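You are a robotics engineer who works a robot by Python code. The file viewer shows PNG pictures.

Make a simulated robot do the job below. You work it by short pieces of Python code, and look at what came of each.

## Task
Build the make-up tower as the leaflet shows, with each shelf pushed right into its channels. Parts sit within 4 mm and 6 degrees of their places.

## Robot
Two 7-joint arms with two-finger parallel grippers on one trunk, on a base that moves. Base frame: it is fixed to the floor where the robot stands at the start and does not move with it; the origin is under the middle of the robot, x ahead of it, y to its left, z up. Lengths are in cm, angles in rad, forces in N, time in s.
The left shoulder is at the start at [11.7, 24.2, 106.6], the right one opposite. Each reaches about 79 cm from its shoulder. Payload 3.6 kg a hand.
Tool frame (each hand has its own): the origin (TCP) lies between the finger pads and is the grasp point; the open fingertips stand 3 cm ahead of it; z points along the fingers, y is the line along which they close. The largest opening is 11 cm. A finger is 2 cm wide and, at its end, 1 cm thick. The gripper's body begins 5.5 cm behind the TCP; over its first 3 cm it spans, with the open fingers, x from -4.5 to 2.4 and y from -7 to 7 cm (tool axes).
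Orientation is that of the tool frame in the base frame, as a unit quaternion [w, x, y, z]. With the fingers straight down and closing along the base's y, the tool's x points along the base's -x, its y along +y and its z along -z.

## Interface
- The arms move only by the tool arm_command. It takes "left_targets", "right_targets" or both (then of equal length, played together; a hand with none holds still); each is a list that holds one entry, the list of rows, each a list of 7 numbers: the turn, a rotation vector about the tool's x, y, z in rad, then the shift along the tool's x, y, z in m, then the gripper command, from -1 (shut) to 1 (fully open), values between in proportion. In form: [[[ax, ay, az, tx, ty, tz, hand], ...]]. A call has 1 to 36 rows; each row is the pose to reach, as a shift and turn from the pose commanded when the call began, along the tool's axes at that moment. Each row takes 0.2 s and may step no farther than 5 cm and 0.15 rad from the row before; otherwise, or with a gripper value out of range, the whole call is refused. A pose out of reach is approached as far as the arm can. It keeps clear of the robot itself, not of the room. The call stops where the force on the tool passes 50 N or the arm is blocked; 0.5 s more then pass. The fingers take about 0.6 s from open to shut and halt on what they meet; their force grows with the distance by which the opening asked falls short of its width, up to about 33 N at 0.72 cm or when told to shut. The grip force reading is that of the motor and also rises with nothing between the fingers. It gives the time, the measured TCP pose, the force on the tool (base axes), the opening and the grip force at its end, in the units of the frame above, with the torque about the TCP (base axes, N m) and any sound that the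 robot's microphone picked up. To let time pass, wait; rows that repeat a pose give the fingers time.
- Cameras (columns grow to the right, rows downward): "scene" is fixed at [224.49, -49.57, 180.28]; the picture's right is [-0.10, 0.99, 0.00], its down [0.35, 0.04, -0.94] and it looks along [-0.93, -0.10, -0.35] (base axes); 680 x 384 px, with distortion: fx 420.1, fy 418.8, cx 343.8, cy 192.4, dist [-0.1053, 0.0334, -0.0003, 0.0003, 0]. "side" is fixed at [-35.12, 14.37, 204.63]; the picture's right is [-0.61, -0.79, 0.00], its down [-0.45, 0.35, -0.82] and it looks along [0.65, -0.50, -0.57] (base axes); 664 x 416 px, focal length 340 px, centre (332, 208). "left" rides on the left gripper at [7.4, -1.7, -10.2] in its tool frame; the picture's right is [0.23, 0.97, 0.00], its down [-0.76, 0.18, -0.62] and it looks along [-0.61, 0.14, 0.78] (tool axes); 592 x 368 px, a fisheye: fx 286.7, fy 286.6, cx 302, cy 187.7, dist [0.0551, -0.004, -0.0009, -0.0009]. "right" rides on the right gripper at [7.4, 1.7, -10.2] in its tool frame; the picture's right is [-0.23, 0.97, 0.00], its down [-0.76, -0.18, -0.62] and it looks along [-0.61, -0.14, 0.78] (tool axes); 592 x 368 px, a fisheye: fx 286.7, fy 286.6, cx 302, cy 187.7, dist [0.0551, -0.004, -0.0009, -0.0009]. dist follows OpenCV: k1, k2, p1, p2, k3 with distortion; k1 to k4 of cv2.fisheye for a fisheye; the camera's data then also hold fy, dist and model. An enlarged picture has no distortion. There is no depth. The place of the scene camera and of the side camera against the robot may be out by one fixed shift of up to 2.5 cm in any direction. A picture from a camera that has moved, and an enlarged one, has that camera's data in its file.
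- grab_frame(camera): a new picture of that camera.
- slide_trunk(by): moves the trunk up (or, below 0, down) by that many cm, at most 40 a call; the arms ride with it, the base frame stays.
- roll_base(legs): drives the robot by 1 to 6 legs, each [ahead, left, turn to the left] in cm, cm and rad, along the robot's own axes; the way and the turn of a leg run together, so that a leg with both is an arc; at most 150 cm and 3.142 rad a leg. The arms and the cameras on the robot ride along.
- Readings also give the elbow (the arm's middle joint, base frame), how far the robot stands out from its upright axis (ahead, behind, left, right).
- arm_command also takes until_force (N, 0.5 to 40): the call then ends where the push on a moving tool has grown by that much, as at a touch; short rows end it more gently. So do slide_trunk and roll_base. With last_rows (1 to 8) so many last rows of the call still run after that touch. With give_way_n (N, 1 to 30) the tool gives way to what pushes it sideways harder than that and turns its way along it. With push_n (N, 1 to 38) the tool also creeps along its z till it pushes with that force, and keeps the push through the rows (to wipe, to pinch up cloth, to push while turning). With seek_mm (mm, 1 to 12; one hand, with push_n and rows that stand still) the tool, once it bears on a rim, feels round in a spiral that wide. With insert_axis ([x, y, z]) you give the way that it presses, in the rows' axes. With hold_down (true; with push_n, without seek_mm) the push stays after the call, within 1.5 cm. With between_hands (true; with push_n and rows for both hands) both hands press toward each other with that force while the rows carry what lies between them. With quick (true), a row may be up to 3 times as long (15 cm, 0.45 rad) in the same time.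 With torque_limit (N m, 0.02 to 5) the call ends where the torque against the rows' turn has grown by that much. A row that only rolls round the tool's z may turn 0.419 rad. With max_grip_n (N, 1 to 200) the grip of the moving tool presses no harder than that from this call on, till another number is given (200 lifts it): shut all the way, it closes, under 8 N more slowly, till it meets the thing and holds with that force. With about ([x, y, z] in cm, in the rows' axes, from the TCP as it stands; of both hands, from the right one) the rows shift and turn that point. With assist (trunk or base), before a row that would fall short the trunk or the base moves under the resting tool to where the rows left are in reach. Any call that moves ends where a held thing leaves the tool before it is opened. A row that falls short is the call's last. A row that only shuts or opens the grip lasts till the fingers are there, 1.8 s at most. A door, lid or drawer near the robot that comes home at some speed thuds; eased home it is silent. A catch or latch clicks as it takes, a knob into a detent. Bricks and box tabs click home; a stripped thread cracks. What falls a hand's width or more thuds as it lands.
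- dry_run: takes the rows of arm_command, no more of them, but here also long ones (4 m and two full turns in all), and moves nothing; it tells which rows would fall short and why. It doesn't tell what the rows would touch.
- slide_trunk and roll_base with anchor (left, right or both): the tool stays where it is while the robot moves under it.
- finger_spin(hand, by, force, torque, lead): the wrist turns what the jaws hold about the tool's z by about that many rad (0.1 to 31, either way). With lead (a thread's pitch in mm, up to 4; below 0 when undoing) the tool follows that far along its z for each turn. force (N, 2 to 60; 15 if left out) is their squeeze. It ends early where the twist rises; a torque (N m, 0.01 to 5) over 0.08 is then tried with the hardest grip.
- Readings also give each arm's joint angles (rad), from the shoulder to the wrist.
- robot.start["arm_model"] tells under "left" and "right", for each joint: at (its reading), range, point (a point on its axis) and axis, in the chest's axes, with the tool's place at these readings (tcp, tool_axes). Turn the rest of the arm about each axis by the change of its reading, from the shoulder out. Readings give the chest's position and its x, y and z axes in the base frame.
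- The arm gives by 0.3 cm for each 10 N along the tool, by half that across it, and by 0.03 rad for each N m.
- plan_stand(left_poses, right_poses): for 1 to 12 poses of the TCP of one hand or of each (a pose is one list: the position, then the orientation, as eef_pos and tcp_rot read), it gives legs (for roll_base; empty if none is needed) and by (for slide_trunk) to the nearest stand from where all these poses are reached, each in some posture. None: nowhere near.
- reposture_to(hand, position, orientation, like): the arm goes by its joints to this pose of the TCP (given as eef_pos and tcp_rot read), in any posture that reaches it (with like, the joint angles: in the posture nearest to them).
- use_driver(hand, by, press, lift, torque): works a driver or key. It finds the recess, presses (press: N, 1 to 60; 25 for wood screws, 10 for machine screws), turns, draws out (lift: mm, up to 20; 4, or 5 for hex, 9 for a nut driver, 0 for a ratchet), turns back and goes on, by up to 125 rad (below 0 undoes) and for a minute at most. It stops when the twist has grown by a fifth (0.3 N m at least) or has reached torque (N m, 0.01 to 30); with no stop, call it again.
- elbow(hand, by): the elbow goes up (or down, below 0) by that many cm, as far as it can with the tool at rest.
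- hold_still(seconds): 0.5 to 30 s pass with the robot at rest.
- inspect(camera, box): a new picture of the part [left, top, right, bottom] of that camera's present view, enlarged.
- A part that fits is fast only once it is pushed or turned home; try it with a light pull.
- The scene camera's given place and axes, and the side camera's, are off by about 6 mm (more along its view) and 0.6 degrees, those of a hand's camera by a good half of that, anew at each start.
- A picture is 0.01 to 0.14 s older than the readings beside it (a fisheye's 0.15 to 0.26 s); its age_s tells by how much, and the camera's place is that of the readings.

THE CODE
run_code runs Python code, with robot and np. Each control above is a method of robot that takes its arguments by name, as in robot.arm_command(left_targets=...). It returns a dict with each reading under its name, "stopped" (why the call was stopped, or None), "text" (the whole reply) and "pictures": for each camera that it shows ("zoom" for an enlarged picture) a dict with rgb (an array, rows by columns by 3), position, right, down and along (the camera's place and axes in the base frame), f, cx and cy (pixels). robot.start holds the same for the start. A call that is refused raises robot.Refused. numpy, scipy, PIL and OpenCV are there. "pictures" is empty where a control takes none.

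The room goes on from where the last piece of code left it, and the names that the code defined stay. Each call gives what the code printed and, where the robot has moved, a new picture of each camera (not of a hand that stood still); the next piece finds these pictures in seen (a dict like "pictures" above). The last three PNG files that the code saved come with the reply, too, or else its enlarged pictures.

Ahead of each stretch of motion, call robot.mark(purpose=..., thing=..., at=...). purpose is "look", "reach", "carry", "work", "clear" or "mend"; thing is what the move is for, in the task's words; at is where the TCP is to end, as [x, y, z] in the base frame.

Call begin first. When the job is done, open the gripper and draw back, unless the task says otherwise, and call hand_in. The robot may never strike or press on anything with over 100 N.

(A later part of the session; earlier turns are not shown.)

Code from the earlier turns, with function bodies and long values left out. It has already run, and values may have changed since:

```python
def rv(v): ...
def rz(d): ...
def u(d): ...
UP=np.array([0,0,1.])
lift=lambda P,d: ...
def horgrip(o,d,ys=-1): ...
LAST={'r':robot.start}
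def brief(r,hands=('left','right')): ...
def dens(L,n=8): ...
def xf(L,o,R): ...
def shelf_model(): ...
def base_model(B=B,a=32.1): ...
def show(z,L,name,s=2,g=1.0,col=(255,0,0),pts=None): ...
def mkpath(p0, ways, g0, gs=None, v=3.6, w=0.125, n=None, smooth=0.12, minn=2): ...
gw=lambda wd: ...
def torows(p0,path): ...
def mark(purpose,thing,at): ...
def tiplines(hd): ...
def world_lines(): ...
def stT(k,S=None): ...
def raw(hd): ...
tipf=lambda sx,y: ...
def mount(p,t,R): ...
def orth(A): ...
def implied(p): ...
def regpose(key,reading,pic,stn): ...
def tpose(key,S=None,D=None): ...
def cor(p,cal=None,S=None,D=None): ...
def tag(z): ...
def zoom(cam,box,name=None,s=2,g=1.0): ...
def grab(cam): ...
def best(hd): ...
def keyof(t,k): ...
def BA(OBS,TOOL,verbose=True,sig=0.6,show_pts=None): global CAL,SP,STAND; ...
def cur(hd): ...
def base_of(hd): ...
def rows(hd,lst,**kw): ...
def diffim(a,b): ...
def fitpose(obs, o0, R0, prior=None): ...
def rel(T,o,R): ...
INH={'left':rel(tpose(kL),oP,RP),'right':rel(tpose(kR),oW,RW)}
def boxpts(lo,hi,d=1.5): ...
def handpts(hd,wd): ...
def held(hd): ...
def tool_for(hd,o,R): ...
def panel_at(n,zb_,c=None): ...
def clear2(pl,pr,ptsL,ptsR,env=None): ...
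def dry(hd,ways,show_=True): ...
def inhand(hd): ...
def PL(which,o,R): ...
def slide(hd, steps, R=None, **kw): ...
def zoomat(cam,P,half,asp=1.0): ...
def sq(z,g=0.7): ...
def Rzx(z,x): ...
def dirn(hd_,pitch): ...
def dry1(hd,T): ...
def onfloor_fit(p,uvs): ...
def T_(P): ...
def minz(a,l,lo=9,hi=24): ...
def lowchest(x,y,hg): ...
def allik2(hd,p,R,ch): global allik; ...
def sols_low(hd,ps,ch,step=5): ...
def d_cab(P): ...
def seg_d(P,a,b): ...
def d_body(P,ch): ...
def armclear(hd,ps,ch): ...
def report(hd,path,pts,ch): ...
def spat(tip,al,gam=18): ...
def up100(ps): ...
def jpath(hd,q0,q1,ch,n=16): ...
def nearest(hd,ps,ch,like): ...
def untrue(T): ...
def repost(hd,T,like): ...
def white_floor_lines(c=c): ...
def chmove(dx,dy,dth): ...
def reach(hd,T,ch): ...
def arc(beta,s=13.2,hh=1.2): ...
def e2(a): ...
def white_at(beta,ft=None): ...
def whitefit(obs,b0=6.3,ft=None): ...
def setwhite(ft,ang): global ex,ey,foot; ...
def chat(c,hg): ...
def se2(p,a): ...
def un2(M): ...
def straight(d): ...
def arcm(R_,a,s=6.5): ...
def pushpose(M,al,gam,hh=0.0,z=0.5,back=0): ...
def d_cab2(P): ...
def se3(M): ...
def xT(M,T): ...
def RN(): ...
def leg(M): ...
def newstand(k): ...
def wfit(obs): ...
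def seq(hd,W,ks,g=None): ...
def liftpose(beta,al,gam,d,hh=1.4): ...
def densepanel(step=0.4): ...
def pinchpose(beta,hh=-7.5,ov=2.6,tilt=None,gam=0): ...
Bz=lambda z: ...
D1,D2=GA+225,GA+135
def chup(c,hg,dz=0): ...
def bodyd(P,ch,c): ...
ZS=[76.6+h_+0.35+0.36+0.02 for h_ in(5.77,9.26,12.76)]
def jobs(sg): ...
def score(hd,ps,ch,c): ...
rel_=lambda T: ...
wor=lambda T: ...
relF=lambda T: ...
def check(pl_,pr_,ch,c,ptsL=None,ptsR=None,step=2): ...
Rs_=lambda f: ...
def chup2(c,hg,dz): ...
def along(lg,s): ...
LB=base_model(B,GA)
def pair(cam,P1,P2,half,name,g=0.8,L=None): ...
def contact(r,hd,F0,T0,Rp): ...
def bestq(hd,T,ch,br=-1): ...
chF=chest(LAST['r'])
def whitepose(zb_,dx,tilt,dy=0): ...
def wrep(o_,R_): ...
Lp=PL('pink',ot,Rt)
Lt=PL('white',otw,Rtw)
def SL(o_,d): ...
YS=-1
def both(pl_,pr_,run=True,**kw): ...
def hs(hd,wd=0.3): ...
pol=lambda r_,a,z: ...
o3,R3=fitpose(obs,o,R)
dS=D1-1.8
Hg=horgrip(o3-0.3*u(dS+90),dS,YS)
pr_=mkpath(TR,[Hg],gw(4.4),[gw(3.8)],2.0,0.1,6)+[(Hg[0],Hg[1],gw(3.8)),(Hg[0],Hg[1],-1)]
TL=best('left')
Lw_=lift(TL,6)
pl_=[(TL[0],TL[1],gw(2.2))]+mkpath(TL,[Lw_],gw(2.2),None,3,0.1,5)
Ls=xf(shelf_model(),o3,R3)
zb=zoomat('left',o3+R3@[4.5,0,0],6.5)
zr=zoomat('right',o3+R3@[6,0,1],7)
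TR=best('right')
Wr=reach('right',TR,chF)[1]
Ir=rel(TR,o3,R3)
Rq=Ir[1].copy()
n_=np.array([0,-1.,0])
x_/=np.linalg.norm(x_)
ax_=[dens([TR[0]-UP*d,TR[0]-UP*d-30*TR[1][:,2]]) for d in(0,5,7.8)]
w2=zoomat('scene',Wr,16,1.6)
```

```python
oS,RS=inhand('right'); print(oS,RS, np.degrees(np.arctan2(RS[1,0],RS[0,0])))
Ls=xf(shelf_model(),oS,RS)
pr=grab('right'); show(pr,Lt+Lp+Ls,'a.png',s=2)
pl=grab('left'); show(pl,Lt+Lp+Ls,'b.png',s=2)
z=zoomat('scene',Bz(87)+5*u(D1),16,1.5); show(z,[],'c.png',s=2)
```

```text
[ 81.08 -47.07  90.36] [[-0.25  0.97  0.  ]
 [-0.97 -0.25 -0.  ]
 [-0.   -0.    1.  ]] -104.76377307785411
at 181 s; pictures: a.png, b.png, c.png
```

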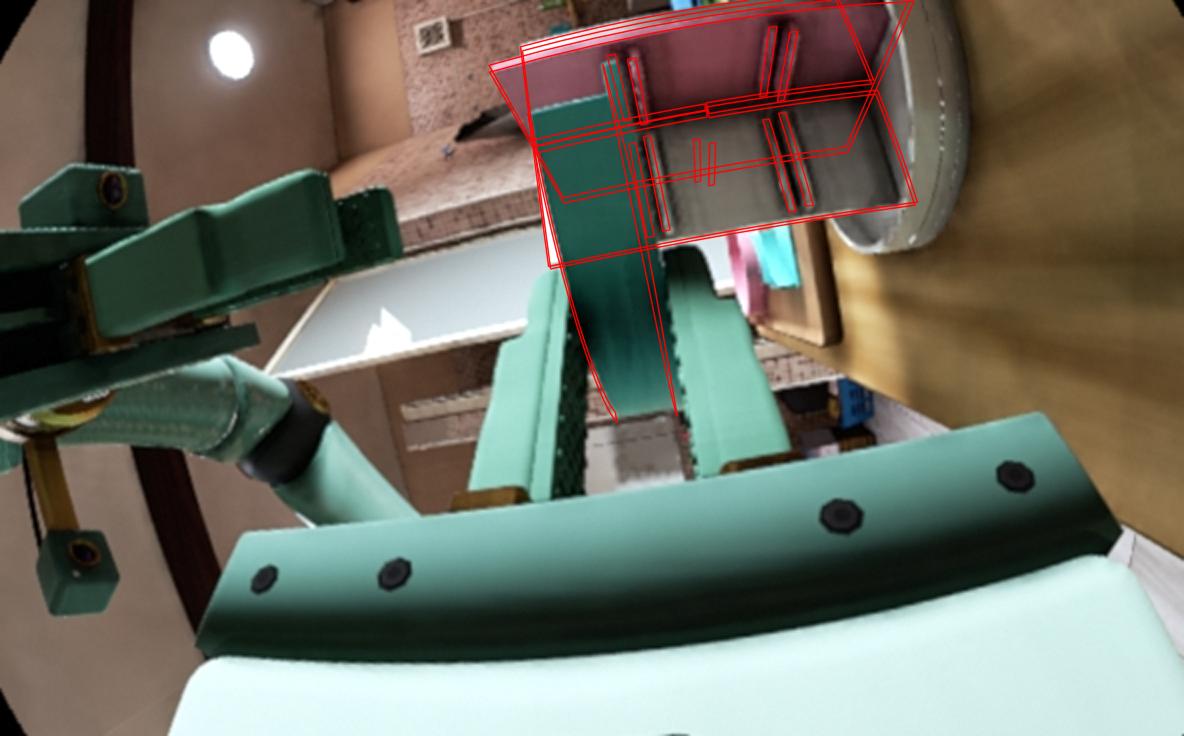

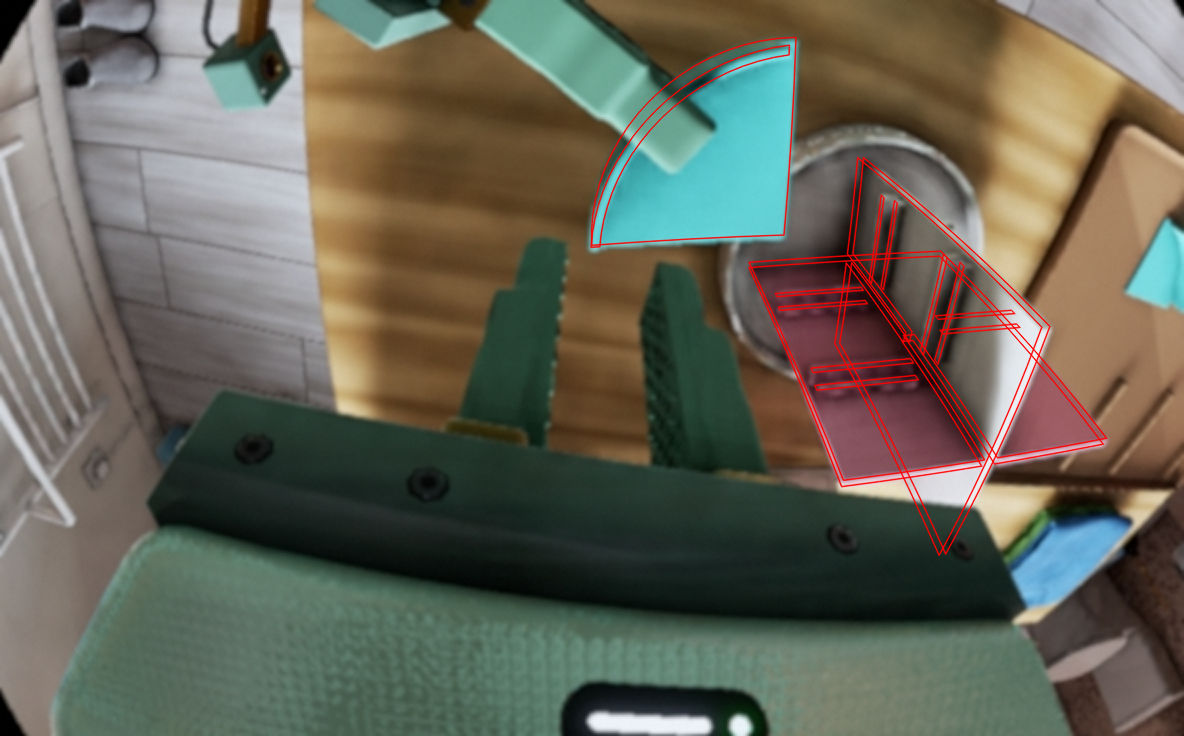

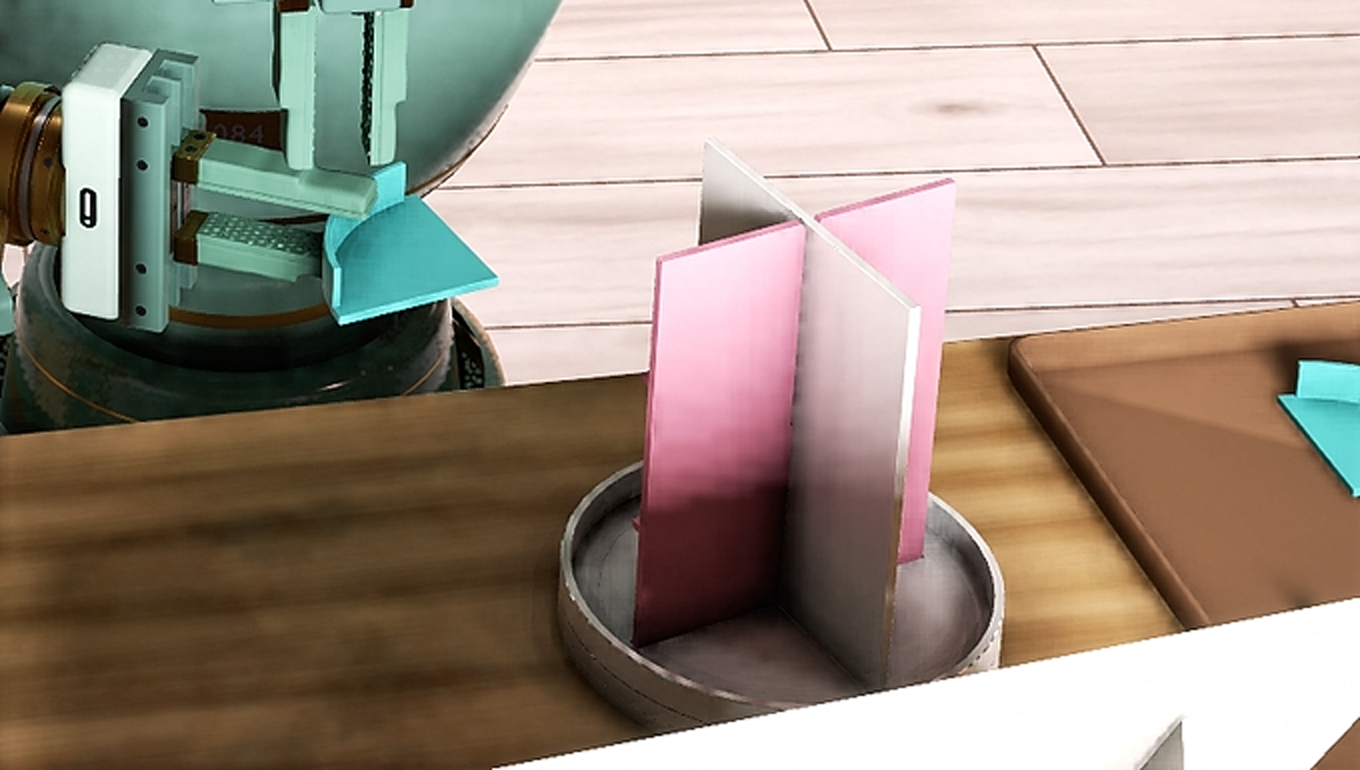

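```python
W1=tool_for('right',Bz(ZS[0]+0.5)+u(D1)*7,rz(D1)); W2=tool_for('right',Bz(ZS[0]+0.25)+u(D1)*2.0,rz(D1))
print(W1[0],W2[0])
pr_=mkpath(best('right'),[W1,W2],-1,v=2.2)
print(len(pr_))
mark('carry','low shelf',W2[0])
r=both(None,pr_)
```

```text
[ 79.64 -50.68  84.3 ] [ 80.76 -45.81  84.05]
9
every row is in reach
right err [-0.    0.   -0.02] [-0.1   0.03 -0.17]
t 183.3 stopped: None
right [80.97, -46.04, 84.03] F [-0.6, 0.0, -0.2] T [-0.04, 0.0, -0.04] w 2.1 g 33.5 q [1.653, 0.265, -2.105, 1.712, -1.133, -0.709, 1.285] el [75.45, -88.73, 99.81]
  > right joints allow a turn about the tool's z of: [6.283, -4.538]
at 183 s; pictures: scene, right, side
```

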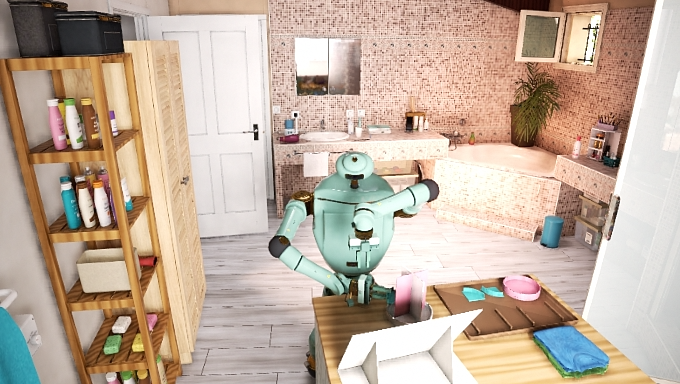

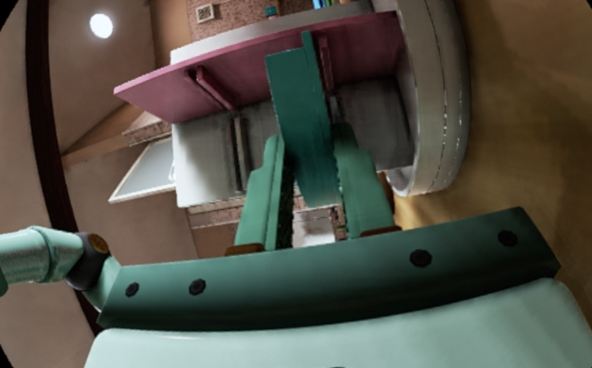

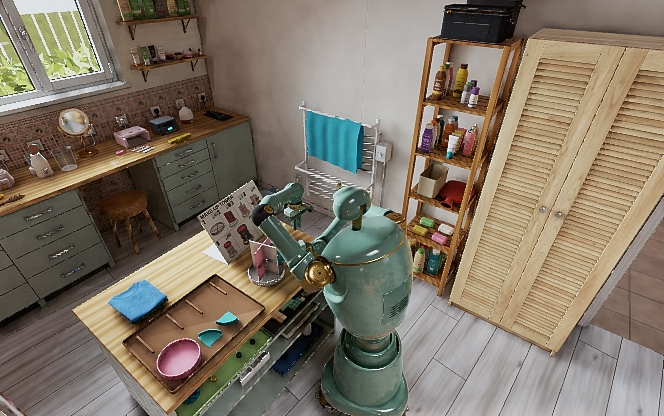

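```python
oS,RS=inhand('right'); Ls=xf(shelf_model(),oS,RS); print(oS-Bz(ZS[0]))
za=zoom('right',[240,10,400,150]); show(za,Lt+Lp+Ls,'a.png',s=2,g=0.6)
zb=zoomat('left',Bz(83)+4.5*u(D1),7,1.3); show(zb,Lt+Lp+Ls,'b.png',s=2,g=0.7)
zc=zoomat('scene',Bz(83)+7*u(302),5,1.5); show(zc,Lt+Lp+Ls,'c.png',s=2,g=0.8)
```

```text
[-0.43 -1.96  0.21]
at 183 s; pictures: a.png, b.png, c.png
```

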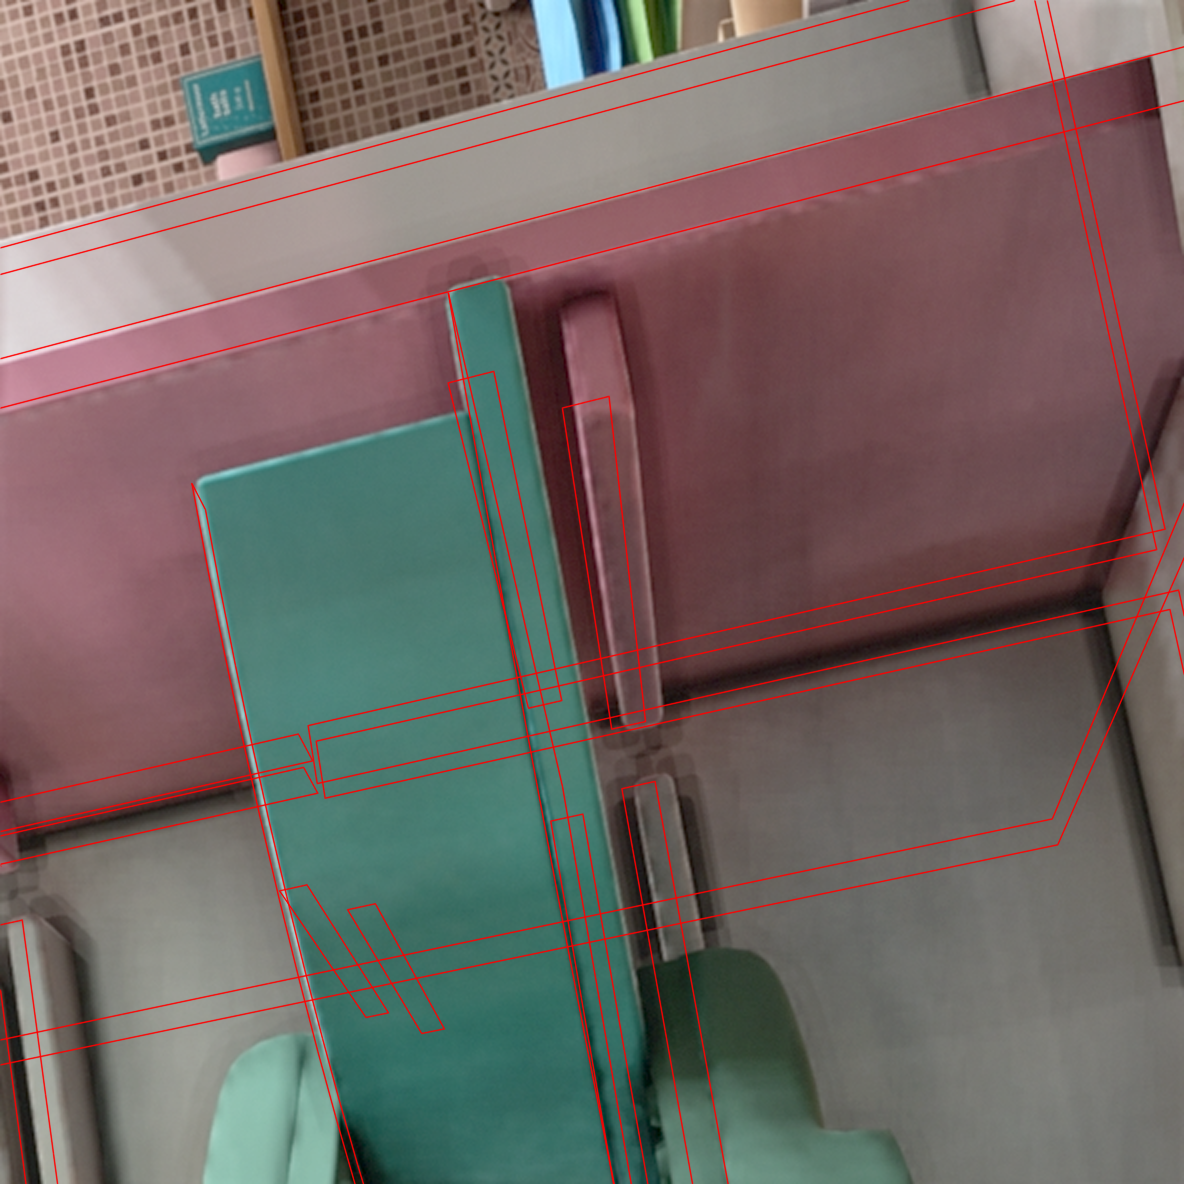

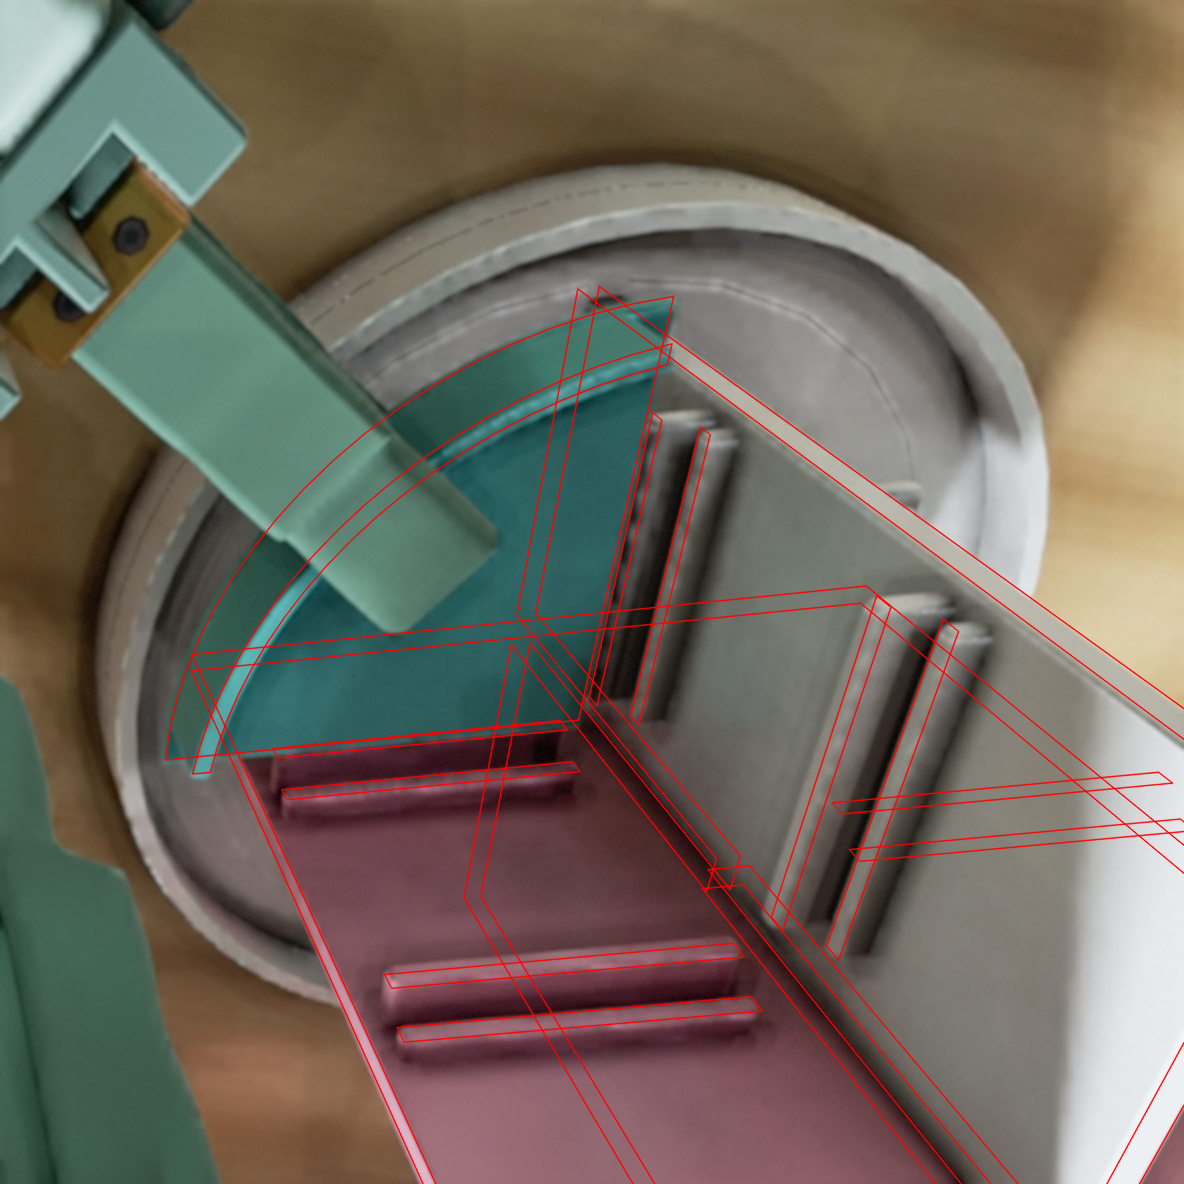

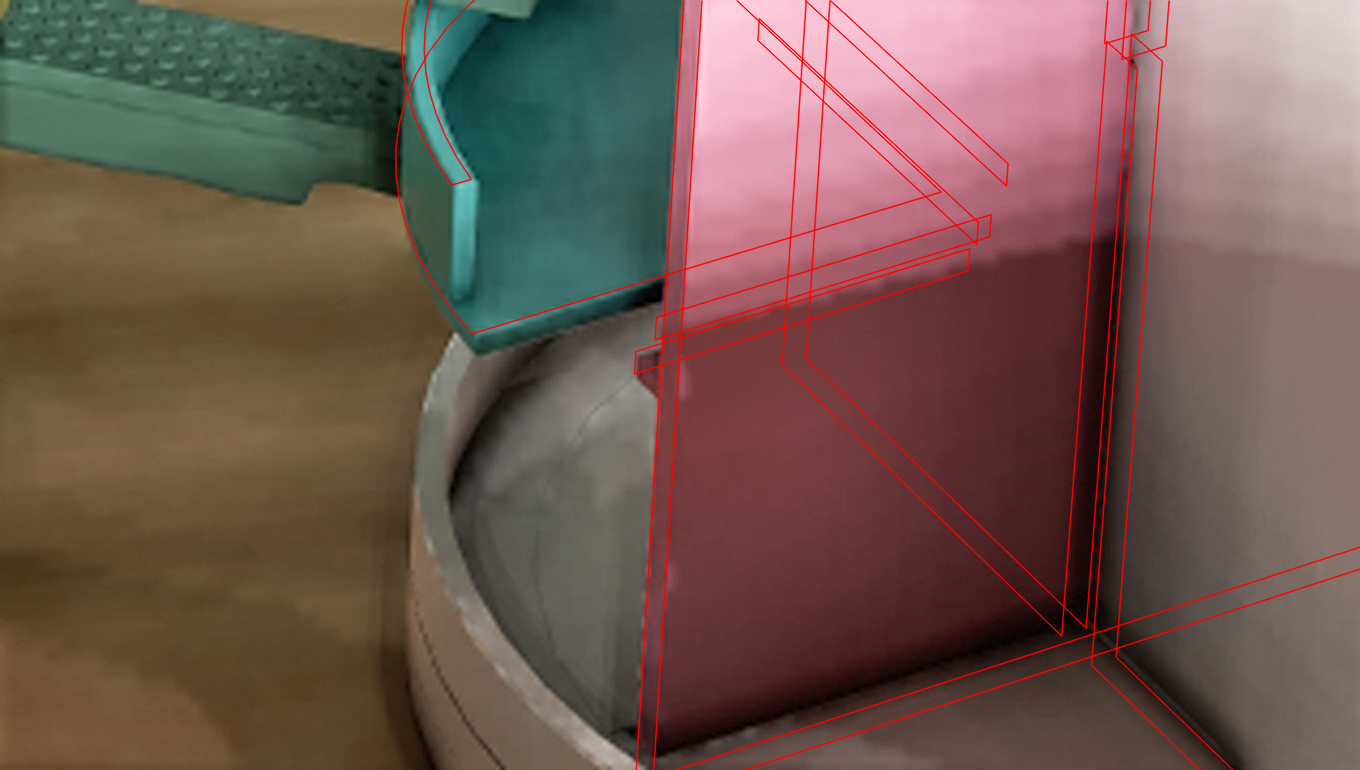

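```python
f=-u(D1)
st=[f*0.35,f*0.75-UP*0.02,f*1.0-UP*0.06,f*1.08-UP*0.11]+[f*1.08-UP*(0.11+0.04*i) for i in range(1,11)]
mark('carry','low shelf',best('right')[0]+f*1.08-UP*0.3)
r=slide('right',st,until_force=1.0)
oS,RS=inhand('right'); print(oS-Bz(ZS[0]))
Ls=xf(shelf_model(),oS,RS)
za=zoom('right',[250,10,390,150]); show(za,[],'a.png',s=2,g=0.6)
zb=zoomat('left',Bz(83)+4.5*u(D1),6,1.3); show(zb,[],'b.png',s=2,g=0.6)
```

```text
t 186.7 stopped: stopped in row 14 (right hand): the force on the tool changed by as much as was asked; the commanded pose now lies on the row's line, as far along as the tool got
right [81.07, -44.88, 83.55] F [0.2, -0.1, 1.9] T [0.09, 0.0, -0.03] w 2.1 g 32.7 q [1.635, 0.239, -2.096, 1.672, -1.145, -0.703, 1.295] el [75.44, -88.05, 98.95]
  > right joints allow a turn about the tool's z of: [1.92, -4.538]
  > stopped in row 14 (right hand): the force on the tool changed by as much as was asked; the commanded pose now lies on the row's line, as far along as the tool got
moved [ 0.12  1.04 -0.46]
[-0.3  -0.91 -0.23]
at 187 s; pictures: scene, right, side, a.png, b.png
```

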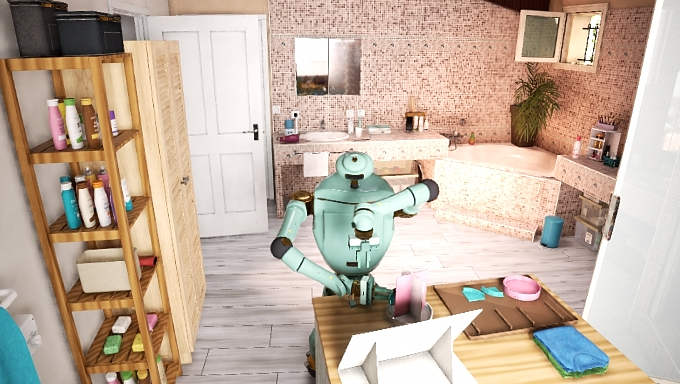

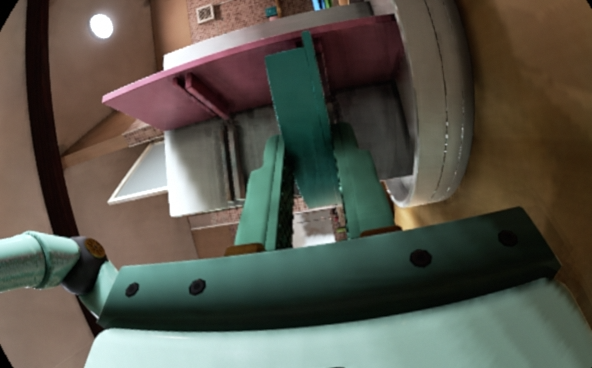

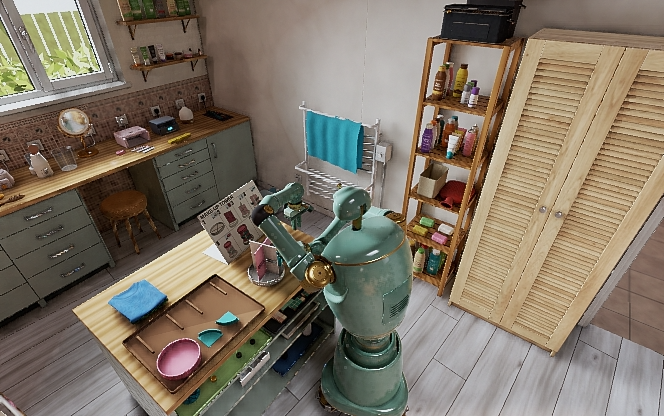

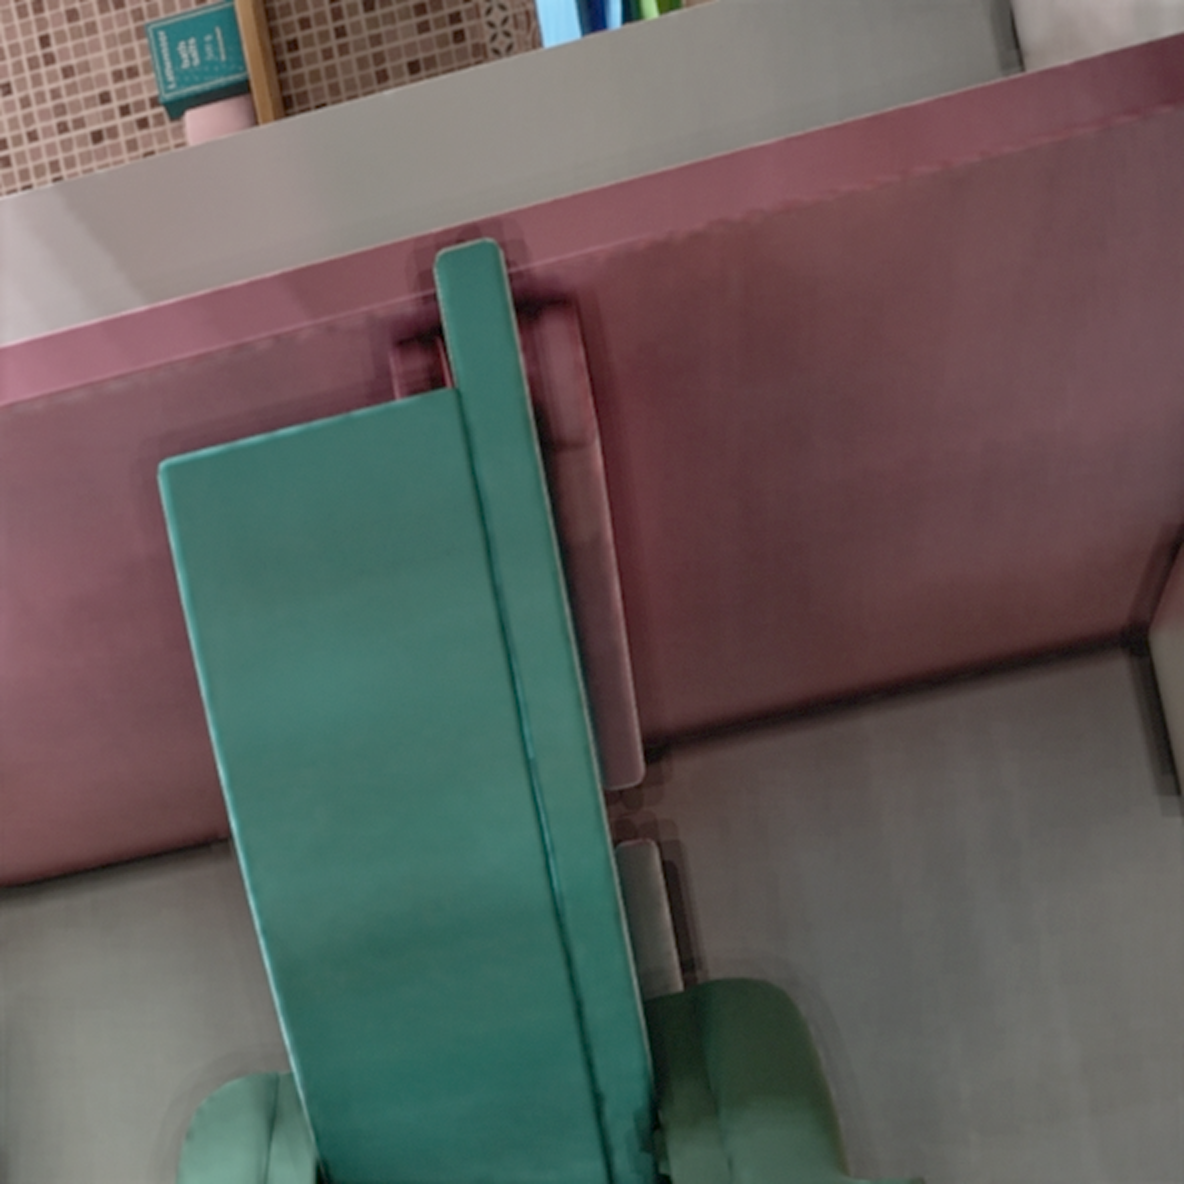

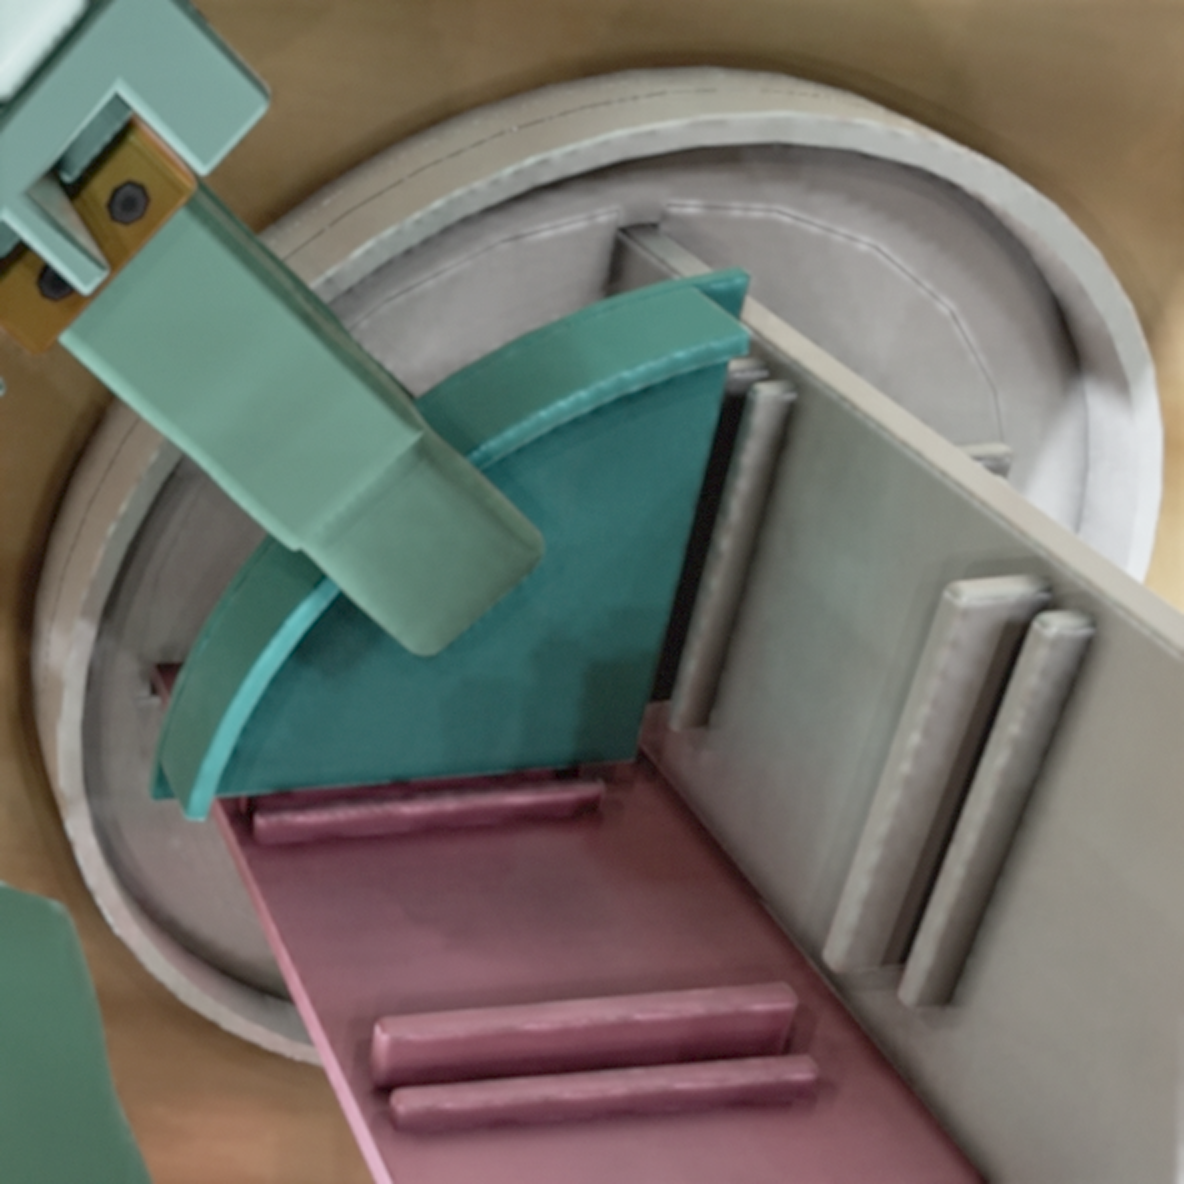

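```python
Ls2=SL(np.r_[oS[:2],ZS[0]],D1)
show(zb,Lt+Lp+Ls2,'b.png',s=2,g=0.6)
show(za,Lt+Lp+Ls,'a.png',s=2,g=0.6)
zc=zoomat('scene',Bz(83)+7*u(302),3,1.5); show(zc,[],'c.png',s=2,g=0.7)
```

```text
at 187 s; pictures: b.png, a.png, c.png
```

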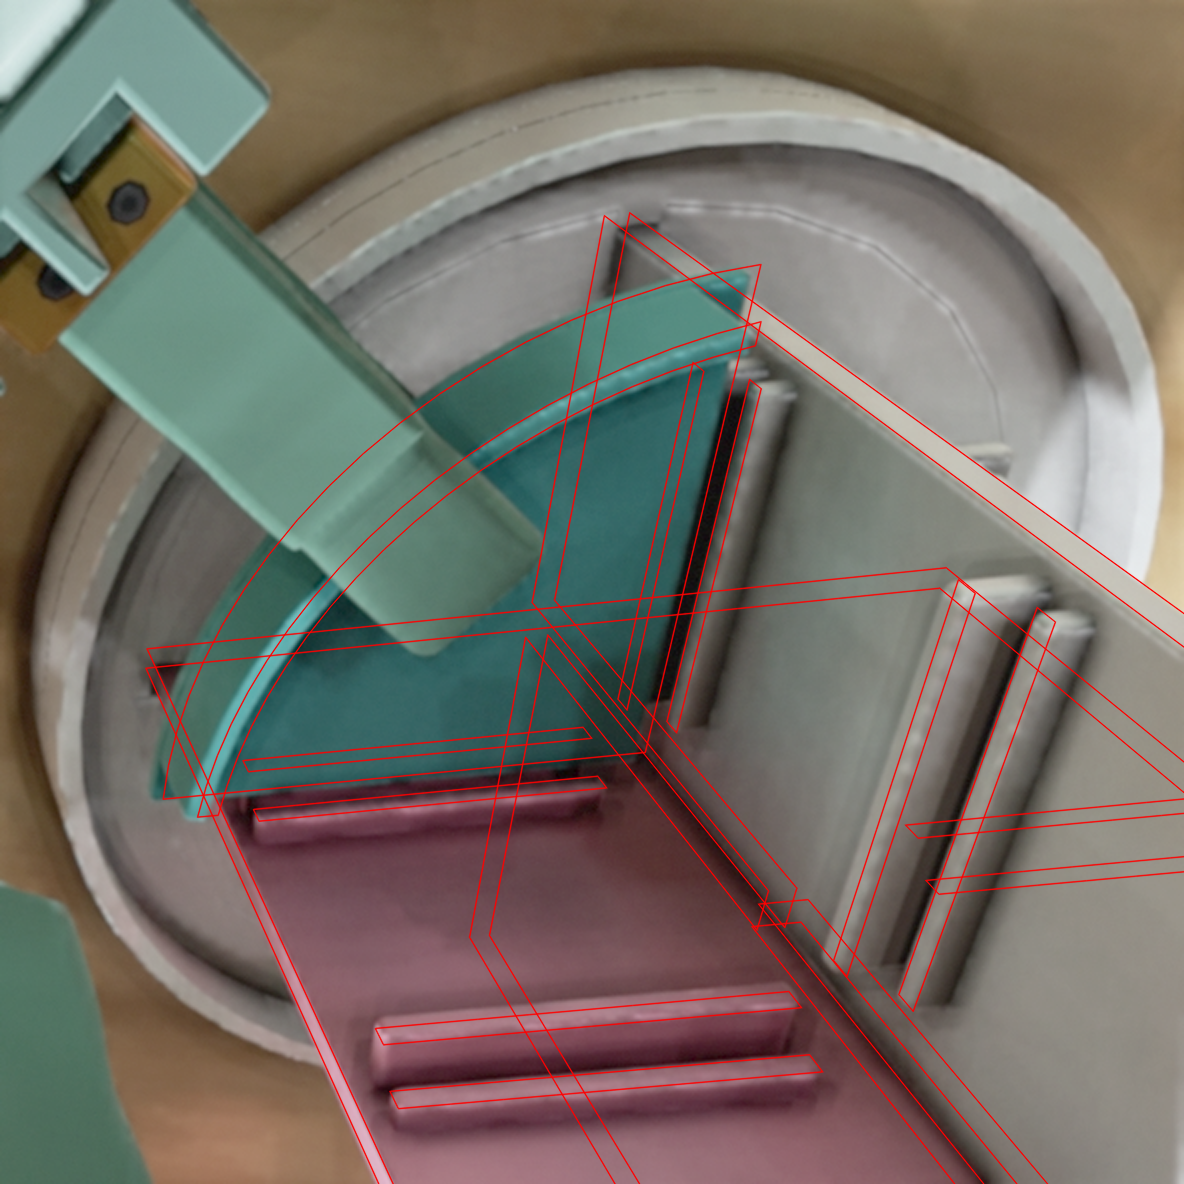

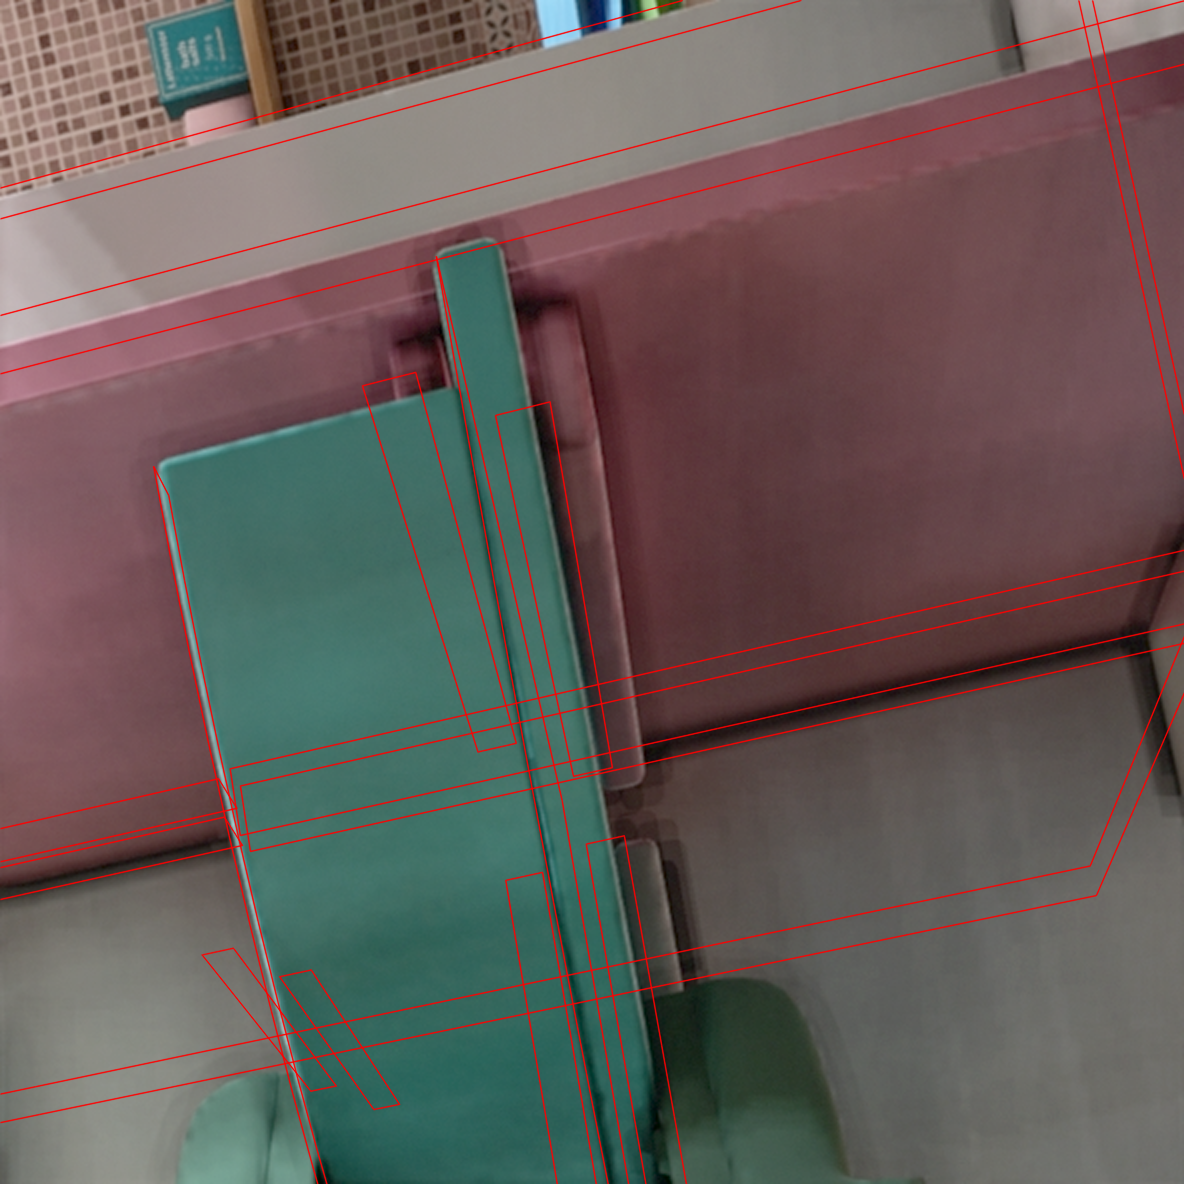

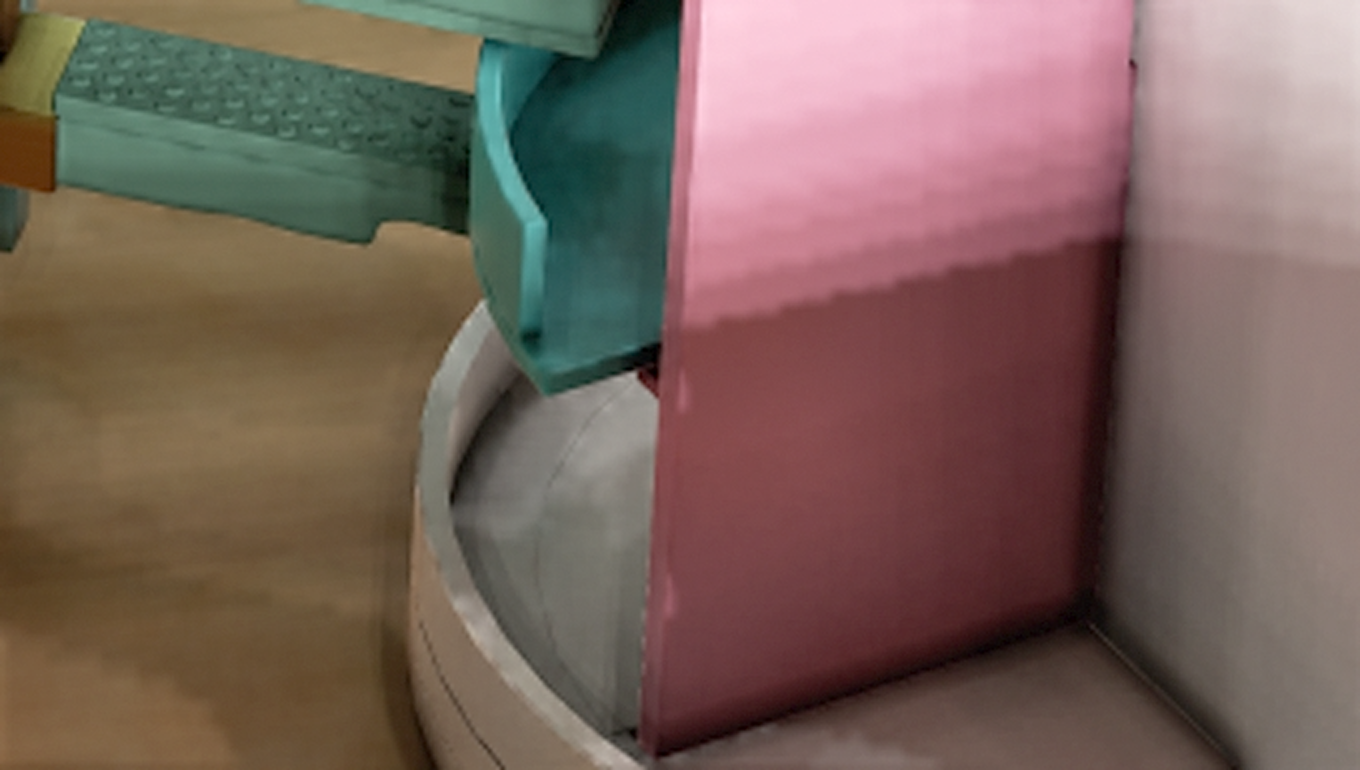

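```python
st=[f*0.08*i for i in range(1,15)]
mark('work','low shelf',best('right')[0]+f*1.0)
r=slide('right',st,until_force=1.8)
oS,RS=inhand('right'); print(oS-Bz(ZS[0]))
za=zoom('right',[250,10,390,150]); show(za,[],'a.png',s=2,g=0.6)
zb=zoomat('left',Bz(83)+4.5*u(D1),6,1.3); show(zb,Lt+Lp+SL(Bz(ZS[0]),D1),'b.png',s=2,g=0.6)
zc=zoomat('scene',Bz(84),9,1.5); show(zc,Lt+Lp+LB,'c.png',s=2,g=0.7)
```

```text
t 190.2 stopped: stopped in row 14 (right hand): the force on the tool changed by as much as was asked; the commanded pose now lies on the row's line, as far along as the tool got
right [81.49, -43.96, 83.76] F [-1.6, -1.1, 0.1] T [0.03, 0.01, 0.08] w 2.1 g 32.6 q [1.632, 0.211, -2.084, 1.642, -1.143, -0.686, 1.295] el [75.86, -87.24, 99.1]
  > right joints allow a turn about the tool's z of: [1.92, -4.712]
  > stopped in row 14 (right hand): the force on the tool changed by as much as was asked; the commanded pose now lies on the row's line, as far along as the tool got
moved [0.36 0.95 0.16]
[ 0.04  0.04 -0.09]
at 190 s; pictures: scene, right, side, a.png, b.png, c.png
```

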